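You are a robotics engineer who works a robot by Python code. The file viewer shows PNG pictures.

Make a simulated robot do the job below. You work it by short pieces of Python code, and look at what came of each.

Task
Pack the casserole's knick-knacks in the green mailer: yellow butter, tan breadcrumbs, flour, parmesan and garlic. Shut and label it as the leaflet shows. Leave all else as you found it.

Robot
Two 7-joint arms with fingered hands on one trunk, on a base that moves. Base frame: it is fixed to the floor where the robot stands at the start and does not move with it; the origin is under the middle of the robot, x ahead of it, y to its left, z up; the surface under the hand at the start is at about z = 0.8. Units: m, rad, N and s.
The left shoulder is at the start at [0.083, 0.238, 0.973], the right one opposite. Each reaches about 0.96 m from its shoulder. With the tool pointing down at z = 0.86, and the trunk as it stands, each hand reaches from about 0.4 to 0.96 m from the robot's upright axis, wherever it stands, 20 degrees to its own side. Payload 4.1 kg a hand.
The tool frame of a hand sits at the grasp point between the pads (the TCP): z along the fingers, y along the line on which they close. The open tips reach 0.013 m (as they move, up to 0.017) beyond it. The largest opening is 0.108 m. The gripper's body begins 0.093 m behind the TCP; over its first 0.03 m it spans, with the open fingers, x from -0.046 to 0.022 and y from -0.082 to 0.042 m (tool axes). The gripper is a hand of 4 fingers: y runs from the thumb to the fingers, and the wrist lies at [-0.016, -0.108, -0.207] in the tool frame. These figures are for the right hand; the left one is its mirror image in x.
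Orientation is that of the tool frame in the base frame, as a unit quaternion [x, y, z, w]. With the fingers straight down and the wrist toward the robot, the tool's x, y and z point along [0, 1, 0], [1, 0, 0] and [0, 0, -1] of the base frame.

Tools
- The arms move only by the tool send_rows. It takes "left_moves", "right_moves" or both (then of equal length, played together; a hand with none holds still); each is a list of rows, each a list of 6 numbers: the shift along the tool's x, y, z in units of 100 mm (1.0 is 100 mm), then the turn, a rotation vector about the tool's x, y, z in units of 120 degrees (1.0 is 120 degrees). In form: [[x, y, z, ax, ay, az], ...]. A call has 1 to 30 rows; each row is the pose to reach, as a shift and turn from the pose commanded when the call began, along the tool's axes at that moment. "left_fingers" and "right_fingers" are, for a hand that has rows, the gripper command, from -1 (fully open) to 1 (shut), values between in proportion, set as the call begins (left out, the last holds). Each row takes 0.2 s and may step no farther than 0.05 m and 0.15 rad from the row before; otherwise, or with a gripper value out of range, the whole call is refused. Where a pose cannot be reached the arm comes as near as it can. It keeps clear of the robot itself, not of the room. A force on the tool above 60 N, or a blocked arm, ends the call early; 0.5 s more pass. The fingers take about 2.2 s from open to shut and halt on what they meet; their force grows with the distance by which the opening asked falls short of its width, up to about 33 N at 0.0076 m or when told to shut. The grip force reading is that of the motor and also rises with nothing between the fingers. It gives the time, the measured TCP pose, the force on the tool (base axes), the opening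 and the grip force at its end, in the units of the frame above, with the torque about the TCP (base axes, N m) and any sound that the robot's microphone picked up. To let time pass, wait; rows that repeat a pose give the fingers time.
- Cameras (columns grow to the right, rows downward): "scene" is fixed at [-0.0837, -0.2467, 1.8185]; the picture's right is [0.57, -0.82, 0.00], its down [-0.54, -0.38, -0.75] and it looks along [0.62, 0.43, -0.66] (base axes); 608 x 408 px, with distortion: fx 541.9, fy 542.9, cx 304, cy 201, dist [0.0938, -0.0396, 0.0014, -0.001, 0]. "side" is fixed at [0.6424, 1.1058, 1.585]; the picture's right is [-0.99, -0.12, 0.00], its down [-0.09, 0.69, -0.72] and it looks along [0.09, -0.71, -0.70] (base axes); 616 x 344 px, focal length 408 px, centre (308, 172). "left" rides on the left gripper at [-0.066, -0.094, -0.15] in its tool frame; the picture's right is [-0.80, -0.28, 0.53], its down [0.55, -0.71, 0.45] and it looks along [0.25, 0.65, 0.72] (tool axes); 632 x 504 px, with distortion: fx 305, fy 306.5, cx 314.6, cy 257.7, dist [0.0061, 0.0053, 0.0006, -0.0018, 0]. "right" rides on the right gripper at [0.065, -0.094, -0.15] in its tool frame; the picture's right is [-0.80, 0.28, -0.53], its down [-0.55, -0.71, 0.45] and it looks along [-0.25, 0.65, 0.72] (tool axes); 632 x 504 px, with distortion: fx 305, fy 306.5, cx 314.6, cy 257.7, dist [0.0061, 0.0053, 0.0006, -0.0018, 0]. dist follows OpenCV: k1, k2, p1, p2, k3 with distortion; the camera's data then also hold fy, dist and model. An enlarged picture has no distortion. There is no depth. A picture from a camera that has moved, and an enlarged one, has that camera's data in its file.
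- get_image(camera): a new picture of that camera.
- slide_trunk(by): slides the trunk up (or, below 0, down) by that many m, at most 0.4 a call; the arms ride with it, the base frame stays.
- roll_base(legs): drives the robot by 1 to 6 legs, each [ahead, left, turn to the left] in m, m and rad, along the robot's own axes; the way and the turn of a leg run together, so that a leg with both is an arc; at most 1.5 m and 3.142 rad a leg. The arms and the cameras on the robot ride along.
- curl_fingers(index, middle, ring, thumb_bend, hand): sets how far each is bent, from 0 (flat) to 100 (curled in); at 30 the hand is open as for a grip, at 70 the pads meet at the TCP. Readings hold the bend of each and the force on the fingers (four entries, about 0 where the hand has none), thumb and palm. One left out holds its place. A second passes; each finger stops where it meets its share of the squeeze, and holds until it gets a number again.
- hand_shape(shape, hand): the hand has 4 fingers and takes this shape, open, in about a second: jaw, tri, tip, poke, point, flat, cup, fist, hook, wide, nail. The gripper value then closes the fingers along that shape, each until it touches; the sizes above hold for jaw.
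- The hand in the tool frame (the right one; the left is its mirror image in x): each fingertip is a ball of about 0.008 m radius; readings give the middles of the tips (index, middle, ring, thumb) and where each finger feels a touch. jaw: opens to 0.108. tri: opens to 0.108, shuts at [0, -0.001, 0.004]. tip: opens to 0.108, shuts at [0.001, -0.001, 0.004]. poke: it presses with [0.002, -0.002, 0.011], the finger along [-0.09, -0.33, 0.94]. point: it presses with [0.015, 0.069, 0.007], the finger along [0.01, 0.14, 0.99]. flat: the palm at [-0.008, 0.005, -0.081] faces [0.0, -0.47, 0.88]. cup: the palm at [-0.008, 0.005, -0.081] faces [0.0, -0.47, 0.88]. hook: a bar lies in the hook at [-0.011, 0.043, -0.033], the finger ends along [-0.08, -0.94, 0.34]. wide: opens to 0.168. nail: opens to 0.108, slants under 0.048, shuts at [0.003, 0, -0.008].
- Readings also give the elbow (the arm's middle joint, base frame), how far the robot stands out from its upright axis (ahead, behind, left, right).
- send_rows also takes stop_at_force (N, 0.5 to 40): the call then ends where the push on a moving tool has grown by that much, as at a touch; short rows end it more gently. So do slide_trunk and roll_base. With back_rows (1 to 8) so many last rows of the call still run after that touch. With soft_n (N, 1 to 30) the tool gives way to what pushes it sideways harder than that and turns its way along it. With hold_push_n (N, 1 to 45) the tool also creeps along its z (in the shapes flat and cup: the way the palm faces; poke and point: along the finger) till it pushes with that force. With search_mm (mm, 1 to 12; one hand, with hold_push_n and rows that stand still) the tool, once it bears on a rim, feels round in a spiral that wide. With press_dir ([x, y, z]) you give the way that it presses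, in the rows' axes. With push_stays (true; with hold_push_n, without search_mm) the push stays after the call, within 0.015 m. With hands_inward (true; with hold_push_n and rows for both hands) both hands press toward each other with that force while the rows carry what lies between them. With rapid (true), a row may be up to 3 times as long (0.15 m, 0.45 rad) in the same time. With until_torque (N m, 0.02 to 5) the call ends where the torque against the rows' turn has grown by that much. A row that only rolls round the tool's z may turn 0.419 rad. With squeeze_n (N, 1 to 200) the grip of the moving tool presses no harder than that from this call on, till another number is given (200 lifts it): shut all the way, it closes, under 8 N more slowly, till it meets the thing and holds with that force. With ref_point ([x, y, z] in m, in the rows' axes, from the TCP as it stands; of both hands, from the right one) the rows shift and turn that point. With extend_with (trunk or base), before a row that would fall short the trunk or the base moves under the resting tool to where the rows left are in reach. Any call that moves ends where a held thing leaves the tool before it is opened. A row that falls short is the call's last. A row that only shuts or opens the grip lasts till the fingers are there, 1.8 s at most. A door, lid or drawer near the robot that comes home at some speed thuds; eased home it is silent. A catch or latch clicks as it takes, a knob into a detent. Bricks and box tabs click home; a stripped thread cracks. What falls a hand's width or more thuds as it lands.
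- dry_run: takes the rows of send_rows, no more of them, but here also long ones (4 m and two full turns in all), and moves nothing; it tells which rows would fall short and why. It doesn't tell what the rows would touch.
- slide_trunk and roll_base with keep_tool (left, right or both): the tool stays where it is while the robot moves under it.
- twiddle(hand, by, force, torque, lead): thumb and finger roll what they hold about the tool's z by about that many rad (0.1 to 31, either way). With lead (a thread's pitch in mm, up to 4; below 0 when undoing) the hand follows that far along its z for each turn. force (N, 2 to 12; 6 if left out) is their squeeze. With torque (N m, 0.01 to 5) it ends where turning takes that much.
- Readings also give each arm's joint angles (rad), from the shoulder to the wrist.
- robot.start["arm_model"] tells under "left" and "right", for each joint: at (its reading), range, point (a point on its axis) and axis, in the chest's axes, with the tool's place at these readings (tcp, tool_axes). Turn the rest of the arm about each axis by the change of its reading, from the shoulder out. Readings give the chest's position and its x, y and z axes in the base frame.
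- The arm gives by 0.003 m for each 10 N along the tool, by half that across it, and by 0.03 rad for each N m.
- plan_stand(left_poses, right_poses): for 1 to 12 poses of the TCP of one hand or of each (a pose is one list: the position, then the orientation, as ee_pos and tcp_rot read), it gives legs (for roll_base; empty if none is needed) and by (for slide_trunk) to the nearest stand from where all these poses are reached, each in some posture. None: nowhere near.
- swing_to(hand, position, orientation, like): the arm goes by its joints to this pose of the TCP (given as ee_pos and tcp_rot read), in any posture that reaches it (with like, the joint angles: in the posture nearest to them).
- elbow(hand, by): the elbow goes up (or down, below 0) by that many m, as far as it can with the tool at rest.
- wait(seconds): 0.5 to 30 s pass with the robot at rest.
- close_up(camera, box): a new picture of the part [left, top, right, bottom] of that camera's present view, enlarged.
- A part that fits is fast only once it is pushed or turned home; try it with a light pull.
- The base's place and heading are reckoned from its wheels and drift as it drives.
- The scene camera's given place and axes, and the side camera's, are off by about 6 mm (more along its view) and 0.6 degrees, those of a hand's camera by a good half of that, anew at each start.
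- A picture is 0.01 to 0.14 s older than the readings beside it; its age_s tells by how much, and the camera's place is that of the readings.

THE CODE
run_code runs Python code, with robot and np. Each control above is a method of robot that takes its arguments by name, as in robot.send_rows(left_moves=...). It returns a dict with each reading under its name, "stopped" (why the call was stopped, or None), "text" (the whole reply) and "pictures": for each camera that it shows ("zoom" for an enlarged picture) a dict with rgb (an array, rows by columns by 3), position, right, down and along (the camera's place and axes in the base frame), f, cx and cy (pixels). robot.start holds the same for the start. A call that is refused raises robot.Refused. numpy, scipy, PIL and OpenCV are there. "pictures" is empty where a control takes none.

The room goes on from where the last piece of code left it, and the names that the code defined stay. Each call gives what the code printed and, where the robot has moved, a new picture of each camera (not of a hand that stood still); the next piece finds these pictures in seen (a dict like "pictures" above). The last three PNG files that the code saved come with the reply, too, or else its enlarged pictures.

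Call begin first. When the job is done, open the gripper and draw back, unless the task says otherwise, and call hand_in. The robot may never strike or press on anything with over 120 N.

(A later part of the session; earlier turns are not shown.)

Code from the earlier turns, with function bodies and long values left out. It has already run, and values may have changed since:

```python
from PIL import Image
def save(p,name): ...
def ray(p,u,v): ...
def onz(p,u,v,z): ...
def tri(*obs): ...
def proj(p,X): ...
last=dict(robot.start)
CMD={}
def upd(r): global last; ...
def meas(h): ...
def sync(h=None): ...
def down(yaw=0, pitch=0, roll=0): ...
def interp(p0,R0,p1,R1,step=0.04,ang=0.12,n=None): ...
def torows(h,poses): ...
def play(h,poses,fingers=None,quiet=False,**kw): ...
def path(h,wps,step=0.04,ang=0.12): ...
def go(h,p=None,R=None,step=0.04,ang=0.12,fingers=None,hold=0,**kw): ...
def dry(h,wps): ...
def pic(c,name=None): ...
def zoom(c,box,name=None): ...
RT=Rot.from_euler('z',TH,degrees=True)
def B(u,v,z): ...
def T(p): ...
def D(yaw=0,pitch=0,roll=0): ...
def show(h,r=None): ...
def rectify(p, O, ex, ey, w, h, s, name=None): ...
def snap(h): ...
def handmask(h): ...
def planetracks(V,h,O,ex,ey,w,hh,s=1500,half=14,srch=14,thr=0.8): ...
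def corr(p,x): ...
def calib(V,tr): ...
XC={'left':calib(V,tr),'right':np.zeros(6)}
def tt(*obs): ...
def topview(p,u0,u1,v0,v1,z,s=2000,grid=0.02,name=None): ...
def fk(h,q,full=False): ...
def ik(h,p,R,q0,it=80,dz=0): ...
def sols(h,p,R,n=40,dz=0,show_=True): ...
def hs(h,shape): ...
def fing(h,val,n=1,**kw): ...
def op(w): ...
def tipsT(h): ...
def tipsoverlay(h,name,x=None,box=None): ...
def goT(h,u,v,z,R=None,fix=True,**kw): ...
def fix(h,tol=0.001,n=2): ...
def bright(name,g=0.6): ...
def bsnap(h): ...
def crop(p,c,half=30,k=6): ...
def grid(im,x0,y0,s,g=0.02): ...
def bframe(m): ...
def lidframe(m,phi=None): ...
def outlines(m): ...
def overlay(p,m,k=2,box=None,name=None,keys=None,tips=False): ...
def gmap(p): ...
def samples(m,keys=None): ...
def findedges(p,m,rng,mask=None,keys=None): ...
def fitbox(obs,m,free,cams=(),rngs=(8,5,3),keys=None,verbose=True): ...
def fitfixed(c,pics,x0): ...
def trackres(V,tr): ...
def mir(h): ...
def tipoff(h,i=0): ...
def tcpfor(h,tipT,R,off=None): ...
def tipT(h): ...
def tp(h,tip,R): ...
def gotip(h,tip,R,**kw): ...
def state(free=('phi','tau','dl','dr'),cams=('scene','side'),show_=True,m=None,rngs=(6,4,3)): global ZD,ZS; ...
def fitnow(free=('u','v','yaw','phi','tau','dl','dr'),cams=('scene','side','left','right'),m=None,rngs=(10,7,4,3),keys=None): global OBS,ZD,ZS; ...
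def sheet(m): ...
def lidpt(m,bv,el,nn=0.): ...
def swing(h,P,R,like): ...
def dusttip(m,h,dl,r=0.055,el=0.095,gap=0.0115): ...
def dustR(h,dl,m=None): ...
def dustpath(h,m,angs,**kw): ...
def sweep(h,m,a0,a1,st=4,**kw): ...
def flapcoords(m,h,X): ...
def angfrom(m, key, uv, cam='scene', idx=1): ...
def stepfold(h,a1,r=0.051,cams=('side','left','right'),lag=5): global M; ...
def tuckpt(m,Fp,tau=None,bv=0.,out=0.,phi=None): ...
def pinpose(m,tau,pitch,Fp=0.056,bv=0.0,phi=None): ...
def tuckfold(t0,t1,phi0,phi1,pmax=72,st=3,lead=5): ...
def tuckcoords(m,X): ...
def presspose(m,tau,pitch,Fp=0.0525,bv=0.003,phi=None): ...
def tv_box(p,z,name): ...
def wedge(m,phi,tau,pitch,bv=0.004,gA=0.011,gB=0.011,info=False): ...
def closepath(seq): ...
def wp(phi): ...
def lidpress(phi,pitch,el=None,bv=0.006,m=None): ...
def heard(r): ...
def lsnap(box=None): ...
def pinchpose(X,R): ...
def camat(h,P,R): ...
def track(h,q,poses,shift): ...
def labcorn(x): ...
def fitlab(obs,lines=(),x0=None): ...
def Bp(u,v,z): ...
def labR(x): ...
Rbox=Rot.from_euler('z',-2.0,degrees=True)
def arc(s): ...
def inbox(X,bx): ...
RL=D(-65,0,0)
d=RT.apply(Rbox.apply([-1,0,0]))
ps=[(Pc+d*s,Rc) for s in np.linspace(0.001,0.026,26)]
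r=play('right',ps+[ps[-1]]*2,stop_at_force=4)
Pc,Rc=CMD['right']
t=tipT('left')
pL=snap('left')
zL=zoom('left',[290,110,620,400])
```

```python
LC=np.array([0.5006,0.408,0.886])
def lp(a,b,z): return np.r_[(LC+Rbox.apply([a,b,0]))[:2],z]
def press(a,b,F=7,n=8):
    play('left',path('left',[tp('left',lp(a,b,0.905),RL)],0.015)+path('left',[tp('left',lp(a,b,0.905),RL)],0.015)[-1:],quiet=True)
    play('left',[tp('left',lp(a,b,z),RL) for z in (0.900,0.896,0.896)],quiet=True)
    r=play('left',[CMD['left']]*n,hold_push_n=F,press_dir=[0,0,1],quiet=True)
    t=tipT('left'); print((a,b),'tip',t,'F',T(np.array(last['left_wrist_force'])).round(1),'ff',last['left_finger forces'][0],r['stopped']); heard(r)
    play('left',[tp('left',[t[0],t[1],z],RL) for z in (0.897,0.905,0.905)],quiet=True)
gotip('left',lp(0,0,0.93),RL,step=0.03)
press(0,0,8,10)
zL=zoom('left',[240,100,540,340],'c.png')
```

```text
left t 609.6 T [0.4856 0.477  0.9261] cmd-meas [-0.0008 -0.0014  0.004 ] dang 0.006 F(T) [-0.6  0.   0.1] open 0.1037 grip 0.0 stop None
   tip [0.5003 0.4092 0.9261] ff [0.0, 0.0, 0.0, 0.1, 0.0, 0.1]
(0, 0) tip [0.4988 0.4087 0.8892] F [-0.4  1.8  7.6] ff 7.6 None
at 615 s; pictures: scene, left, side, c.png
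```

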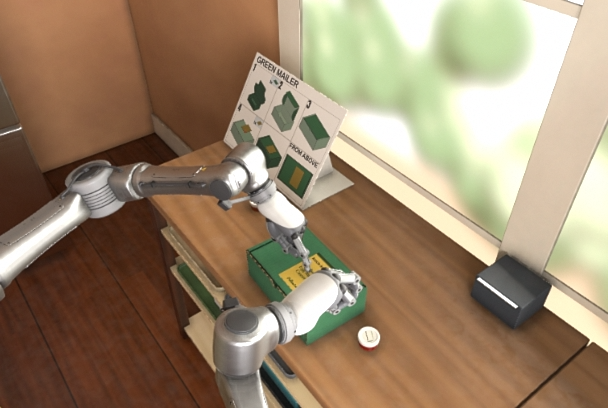

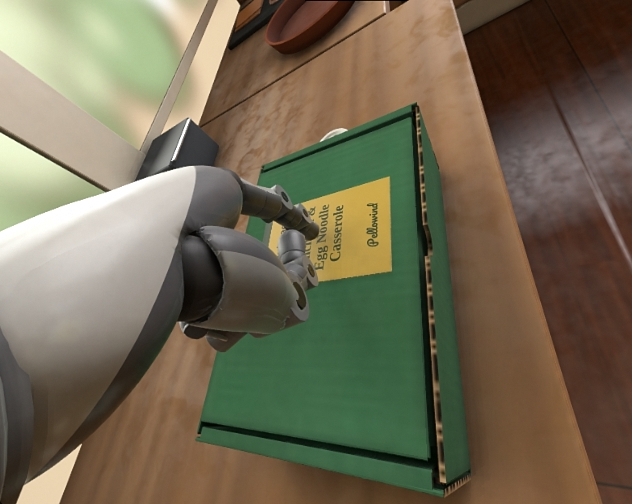

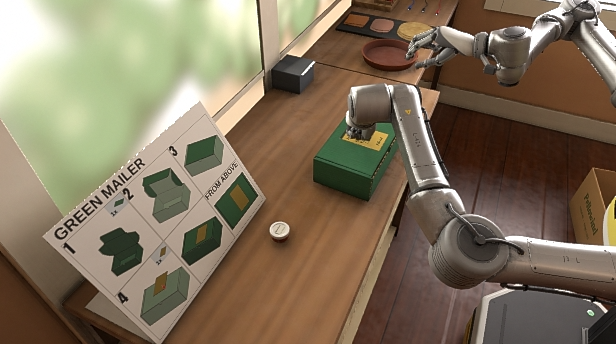

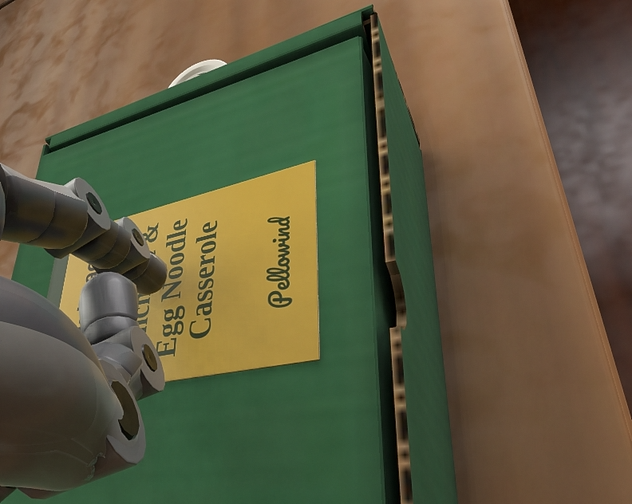

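```python
pts=[(0.024,0),(0.047,0),(0.047,0.027),(0.024,0.027),(0,0.027),(-0.024,0.027),(-0.047,0.027),(-0.047,0),(-0.024,0),(-0.024,-0.027),(-0.047,-0.027),(0,-0.027),(0.024,-0.027),(0.047,-0.027)]
for a,b in pts: press(a,b,7,8)
gotip('left',lp(0.047,-0.027,0.94),RL,step=0.02)
gotip('left',(0.585,0.46,1.02),RL,step=0.03,hold=1)
pL=snap('left')
zL=zoom('left',[290,110,620,400])
topview(corr(zL,XC['left']),0.40,0.61,0.27,0.58,0.886,s=3500,name='a.png');
```

```text
(0.024, 0) tip [0.5245 0.4067 0.8907] F [-0.   0.1  5.9] ff 6.5 None
(0.047, 0) tip [0.5479 0.4074 0.8916] F [-1.   2.3  7.1] ff 6.9 None
(0.047, 0.027) tip [0.548  0.4334 0.8909] F [0.1 1.3 6.9] ff 6.4 None
(0.024, 0.027) tip [0.5263 0.4331 0.8902] F [-1.2  1.9  6.7] ff 7.4 None
(0, 0.027) tip [0.4999 0.4367 0.8891] F [-1.6  2.3  6.4] ff 6.8 None
(-0.024, 0.027) tip [0.4785 0.4342 0.889 ] F [0.  0.  6.6] ff 6.9 None
(-0.047, 0.027) tip [0.4518 0.4359 0.8891] F [-1.4  0.9  6.9] ff 7.5 None
(-0.047, 0) tip [0.4552 0.4094 0.8871] F [0.5 2.7 6.6] ff 6.9 None
(-0.024, 0) tip [0.4765 0.4073 0.8896] F [0.3 1.3 6.5] ff 6.4 None
(-0.024, -0.027) tip [0.4757 0.3818 0.8883] F [-0.   1.   7.8] ff 8.0 None
(-0.047, -0.027) tip [0.4514 0.3826 0.8889] F [0.1 1.5 6.6] ff 6.6 None
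(0, -0.027) tip [0.4982 0.3809 0.8879] F [-1.   1.6  7.2] ff 7.2 None
(0.024, -0.027) tip [0.5236 0.3788 0.8901] F [-1.6  2.8  7. ] ff 7.0 None
(0.047, -0.027) tip [0.546  0.3805 0.8923] F [-0.6  1.5  7.6] ff 7.1 None
left t 684.2 T [0.5303 0.4485 0.9354] cmd-meas [ 0.0006 -0.0015  0.0047] dang 0.014 F(T) [ 0.3 -0.   0.6] open 0.1038 grip 0.0 stop None
   tip [0.5458 0.3813 0.9344] ff [0.0, 0.1, 0.1, 0.0, 0.1, 0.0]
left t 685.6 T [0.5692 0.52   1.0116] cmd-meas [0.0001 0.0076 0.0085] dang 0.013 F(T) [-0.5  0.8  0.1] open 0.1038 grip 0.1 stop None
   tip [0.5848 0.4529 1.0108] ff [0.0, 0.0, 0.0, 0.0, 0.0, 0.0]
at 686 s; pictures: scene, left, side, a.png
```

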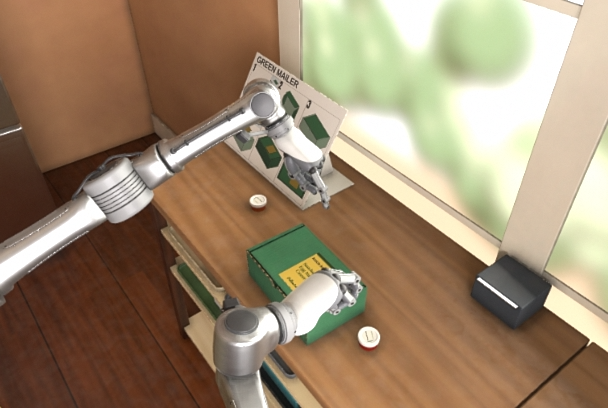

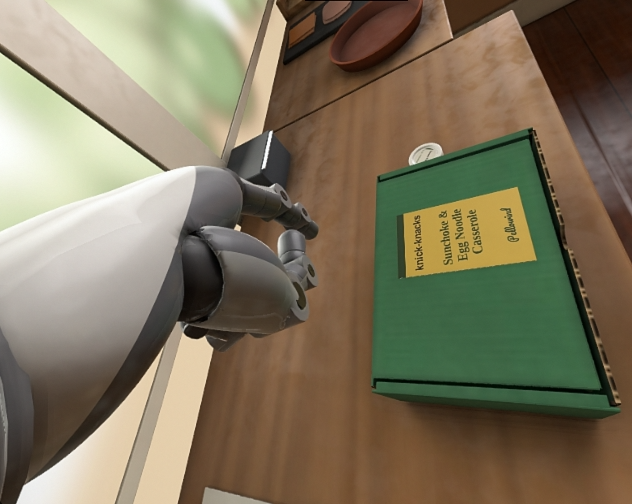

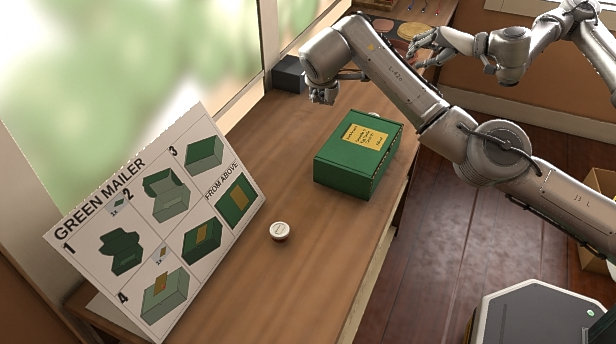

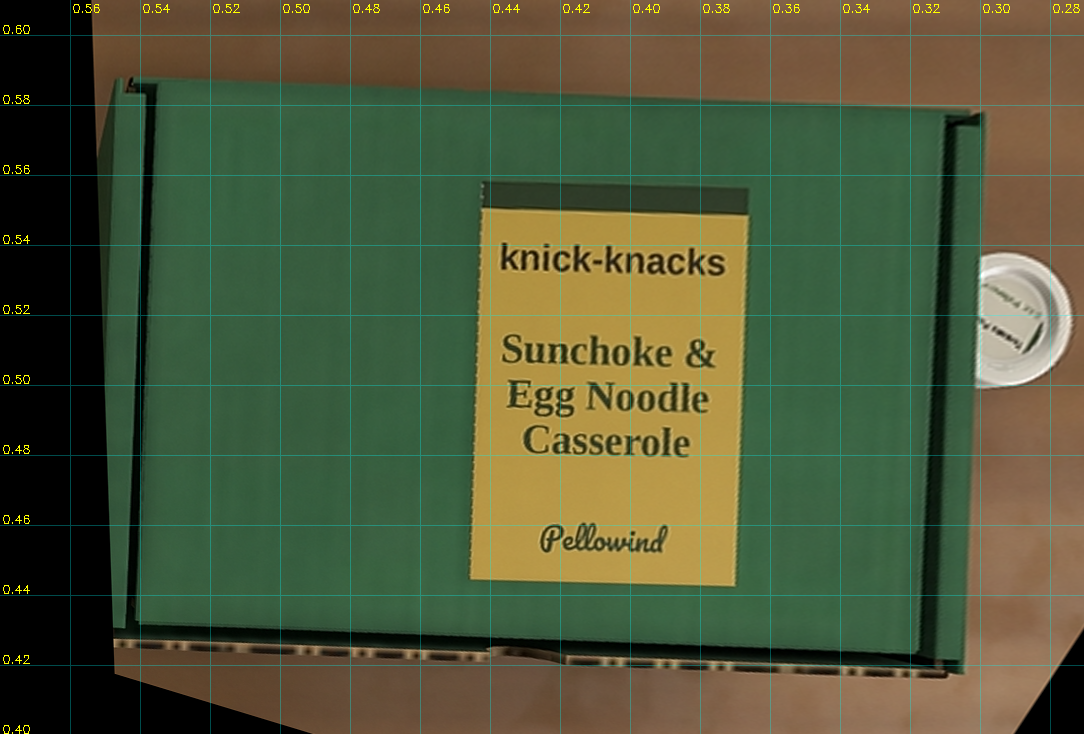

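```python
sync('left')
gotip('left',lp(0.0,0,0.93),RL,step=0.03)
play('left',[tp('left',lp(0,0,z),RL) for z in (0.915,0.903,0.897,0.896,0.896)],quiet=True)
r=play('left',[CMD['left']]*10,hold_push_n=1.5,press_dir=[0,0,1]); print(tipT('left'),last['left_finger forces'])
z0=zoom('left',[240,100,540,340],'b.png')
Pc,Rc=CMD['left']; d=RT.apply(Rbox.apply([1,0,0]))
r=play('left',[(Pc+d*s,Rc) for s in np.linspace(0.0007,0.006,9)]+[(Pc+d*0.006,Rc)]*3,hold_push_n=1.5,press_dir=[0,0,1]); print(tipT('left'),last['left_finger forces'],T(np.array(last['left_mean force'])))
z1=zoom('left',[240,100,540,340],'c.png')
t=tipT('left'); gotip('left',t+[0,0,0.02],RL,step=0.007)
gotip('left',(0.575,0.47,1.0),RL,step=0.03,hold=1)
pL=snap('left')
zL=zoom('left',[310,100,632,430])
topview(corr(zL,XC['left']),0.40,0.61,0.27,0.58,0.886,s=3500,name='a.png');
```

```text
left t 688.3 T [0.4816 0.4779 0.9325] cmd-meas [ 0.0033 -0.0023 -0.0024] dang 0.005 F(T) [0.  0.2 0.6] open 0.1038 grip 0.0 stop None
   tip [0.4968 0.4107 0.9322] ff [0.0, 0.0, 0.0, 0.0, 0.0, 0.0]
left t 691.9 T [0.4815 0.4786 0.8917] cmd-meas [0. 0. 0.] dang 0.000 F(T) [ 0.1 -0.5  1.3] open 0.0002 grip 0.1 stop None
[0.4966 0.4113 0.8916] [1.3, 0.1, 0.0, 0.1, 0.0, 0.0]
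left t 694.8 T [0.489  0.4781 0.8907] cmd-meas [0. 0. 0.] dang 0.000 F(T) [-0.8  0.3  1.7] open 0.1037 grip 0.1 stop None
[0.5047 0.4111 0.8907] [1.1, 0.0, 0.0, 0.0, 0.1, 0.0] [-0.6198  0.0005  1.84  ]
left t 695.9 T [0.4875 0.479  0.91  ] cmd-meas [ 0.0014 -0.0003  0.0008] dang 0.004 F(T) [-1.   1.1 -0.9] open 0.1037 grip 0.1 stop None
   tip [0.5019 0.4117 0.9102] ff [0.0, 0.0, 0.0, 0.1, 0.0, 0.0]
left t 698.0 T [0.5558 0.5383 0.999 ] cmd-meas [ 0.0035 -0.0007  0.0011] dang 0.004 F(T) [-0.4 -0.   0.5] open 0.1037 grip 0.0 stop None
   tip [0.57   0.4709 0.999 ] ff [0.0, 0.0, 0.0, 0.0, 0.0, 0.0]
at 699 s; pictures: scene, left, side, b.png, c.png, a.png
```

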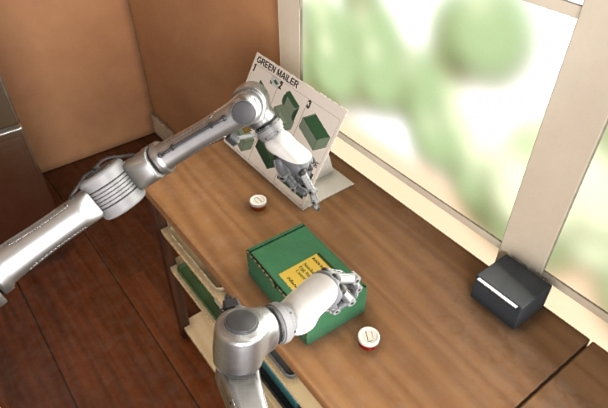

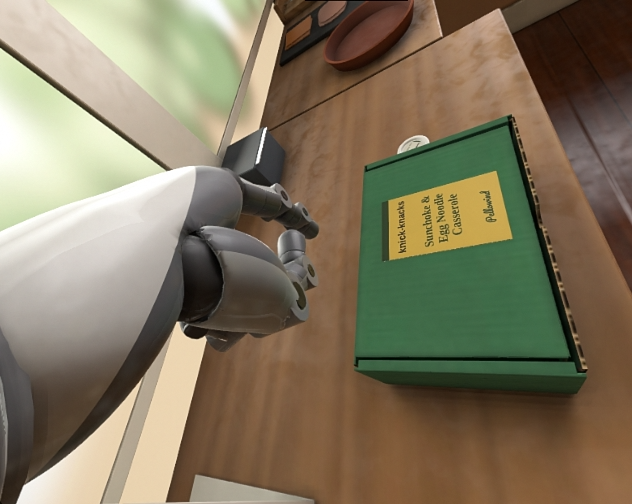

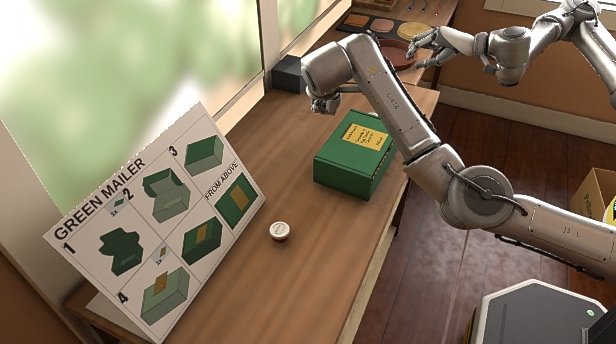

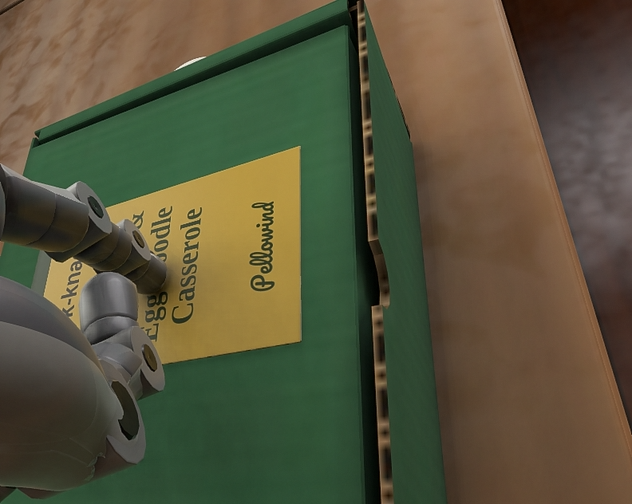

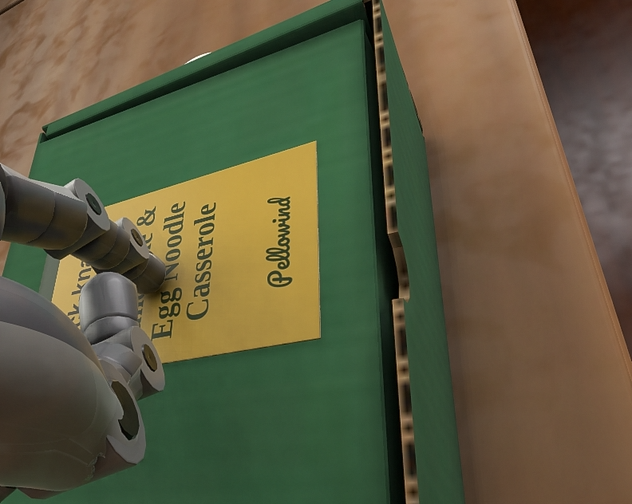

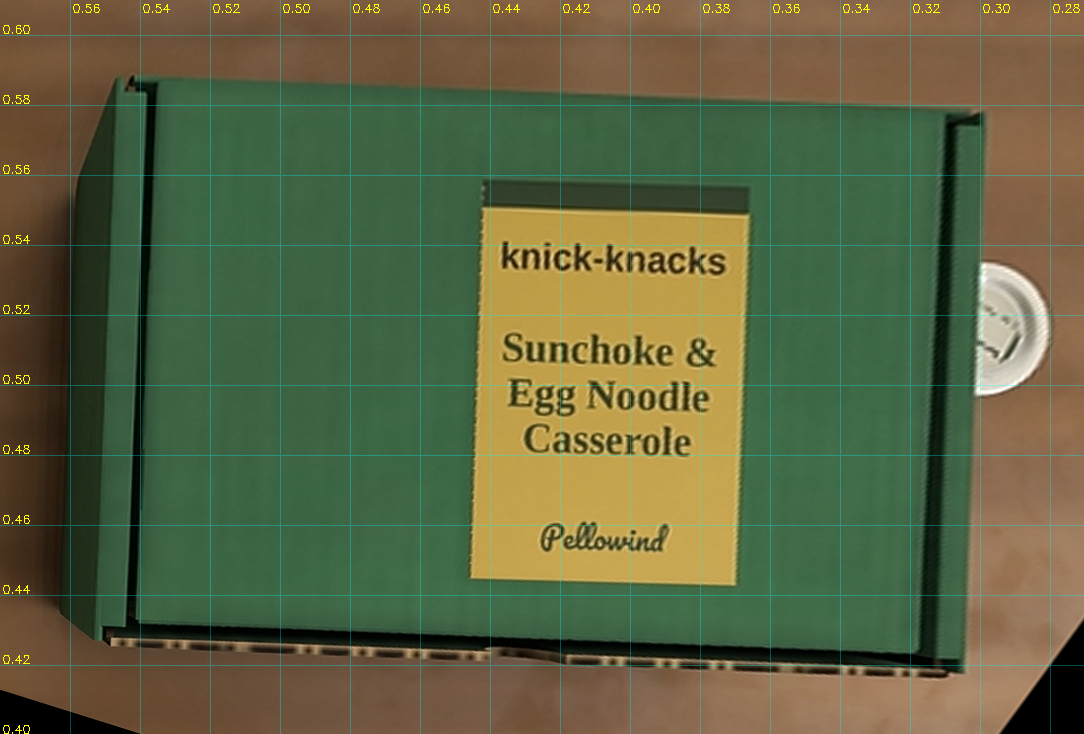

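```python
sync()
dry('left',[(B(0.33,0.72,1.05),D(-65,0,0))]); dry('right',[(B(0.36,0.05,1.06),D(0,30))])
go('left',B(0.33,0.72,1.05),D(-65,0,0),step=0.03); go('right',B(0.36,0.05,1.06),D(0,30),step=0.03)
hs('left','jaw'); hs('right','jaw')
fing('left',-1,2); fing('right',-1,2)
r=upd(robot.wait(seconds=8)); heard(r)
zoom('scene',[215,190,425,360],'a.png'); zoom('side',[280,85,440,215],'b.png')
s0=robot.start['pictures']['scene']['rgb']; s1=pic('scene')['rgb']; d0=robot.start['pictures']['side']['rgb']; d1=pic('side')['rgb']
top=np.hstack([s0,s1]); bot=np.hstack([d0[:,:608],d1[:,:608]]); Image.fromarray(np.vstack([top,bot])).save('c.png')
```

```text
every row is in reach
left fingertips at the last pose, as now bent (base frame): [[0.528, 0.515, 1.05], [0.544, 0.592, 1.111], [0.56, 0.596, 1.118], [0.528, 0.548, 1.079]]
every row is in reach
right fingertips at the last pose, as now bent (base frame): [[0.387, -0.061, 1.066], [0.376, -0.078, 1.067], [0.314, -0.075, 1.119], [0.353, -0.059, 1.051]]
left t 701.1 T [0.3312 0.719  1.0499] cmd-meas [-0.0012  0.001   0.0001] dang 0.005 F(T) [ 0.3 -0.4  0.7] open 0.1037 grip 0.0 stop None
right t 703.4 T [0.3623 0.0521 1.0608] cmd-meas [-0.0023 -0.0021 -0.0008] dang 0.006 F(T) [-0.1 -0.4 -0.4] open 0.0223 grip 0.0 stop None
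jaw [[-0.0091, 0.0606, 0.0036], [0.0088, 0.0573, 0.0045], [0.0281, 0.0497, 0.0028], [0.007, -0.0579, 0.0021]] [31.0, 33.0, 39.0, 32.0]
jaw [[0.0084, 0.0605, 0.0038], [-0.0095, 0.0566, 0.0066], [-0.0277, 0.0519, 0.0015], [-0.007, -0.0583, 0.0031]] [30.0, 34.0, 37.0, 30.0]
left t 706.4 T [0.3309 0.7187 1.0504] cmd-meas [-0.0009  0.0013 -0.0004] dang 0.004 F(T) [-0.1  0.5 -0.3] open 0.1038 grip 0.2 stop None
  tips [[-0.0091, 0.0606, 0.0036], [0.0099, 0.0618, 0.0041], [0.0284, 0.0616, -0.0004], [0.0064, -0.0611, 0.0018]] bend [31.0, 30.0, 30.0, 31.0] ff [0.0, 0.1, 0.1, 0.0, 0.0, 0.0]
right t 706.9 T [0.3612 0.0527 1.0609] cmd-meas [-0.0012 -0.0027 -0.0009] dang 0.006 F(T) [-0.3 -0.1  0.4] open 0.1054 grip 0.1 stop None
  tips [[0.008, 0.0623, 0.0042], [-0.0095, 0.0615, 0.0047], [-0.0276, 0.062, 0.0], [-0.0078, -0.0604, 0.0026]] bend [30.0, 30.0, 30.0, 31.0] ff [0.0, 0.0, 0.1, 0.0, 0.0, 0.0]
at 715 s; pictures: scene, right, left, side, a.png, b.png, c.png
```

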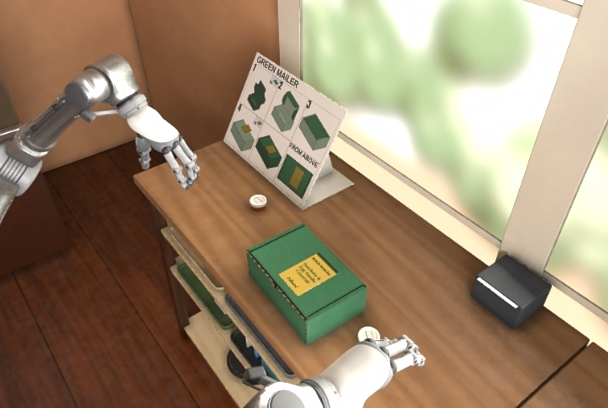

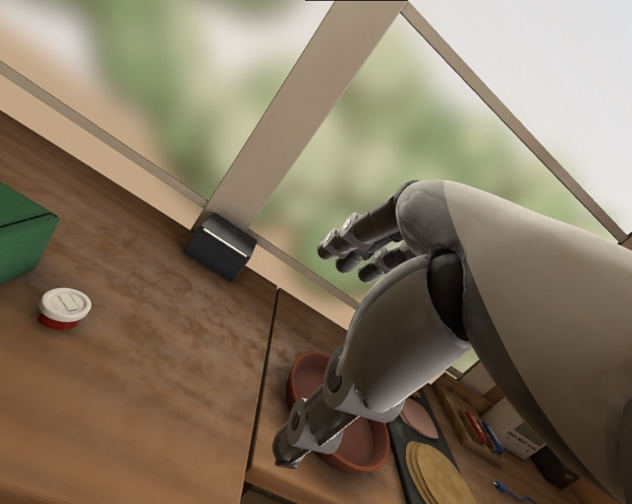

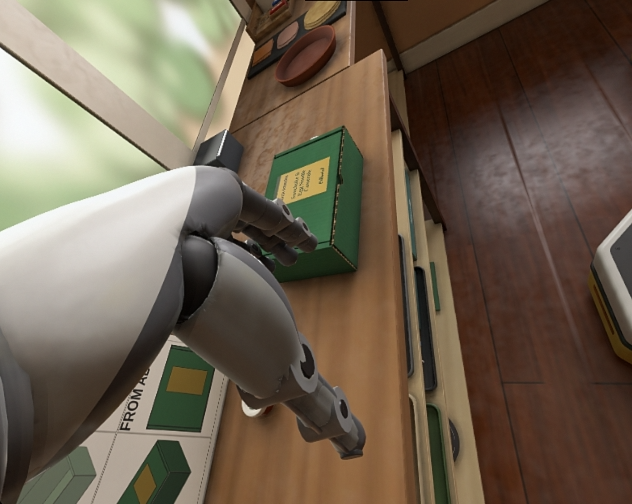

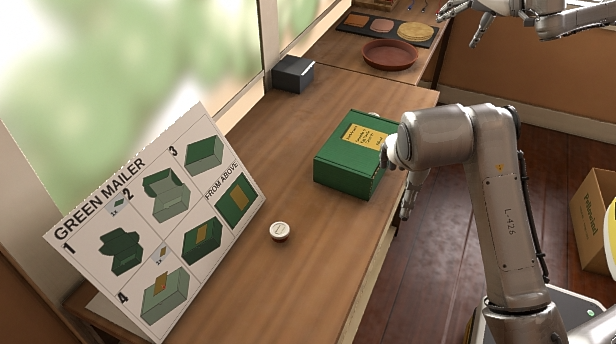

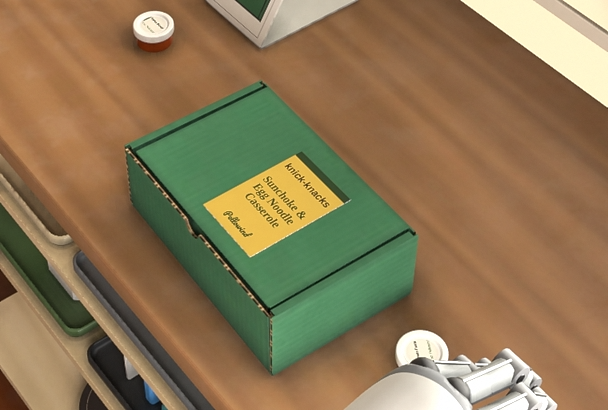

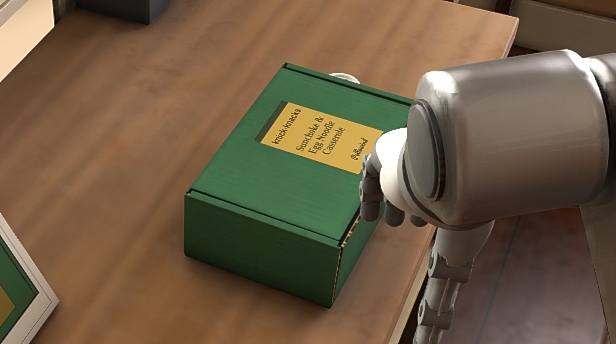

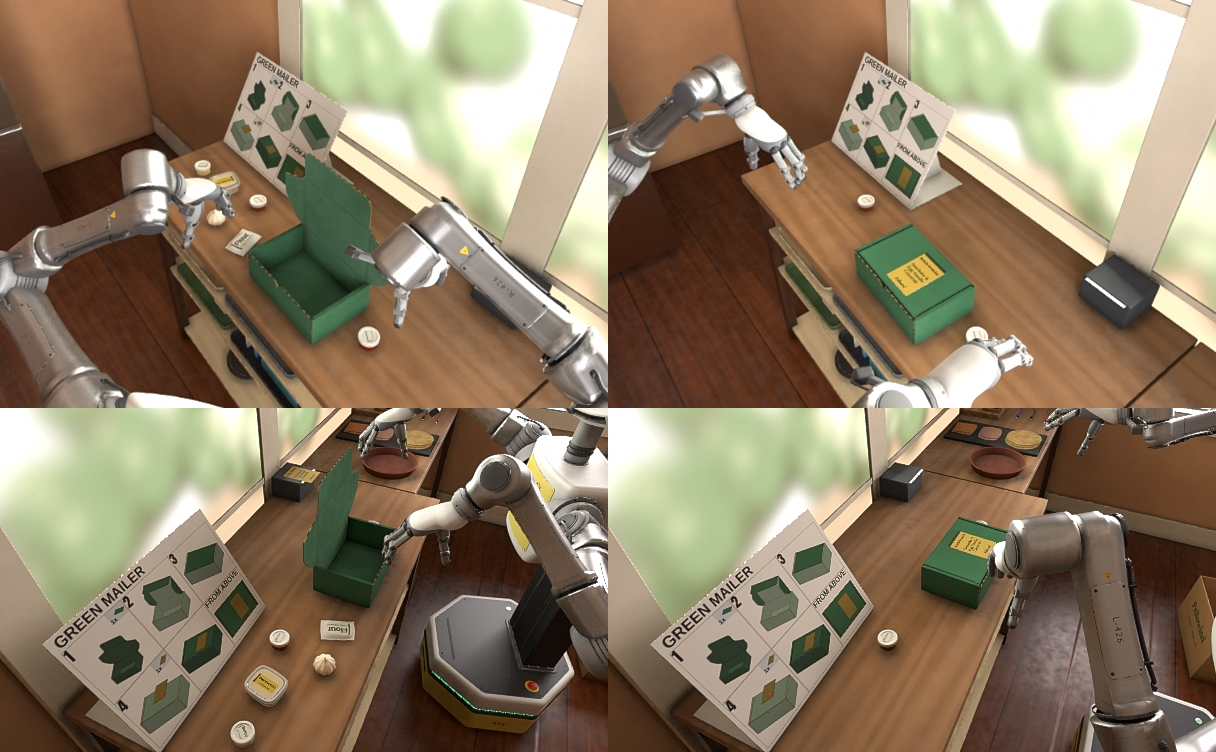

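Request:
hand_in()

```text
Handed in.
```

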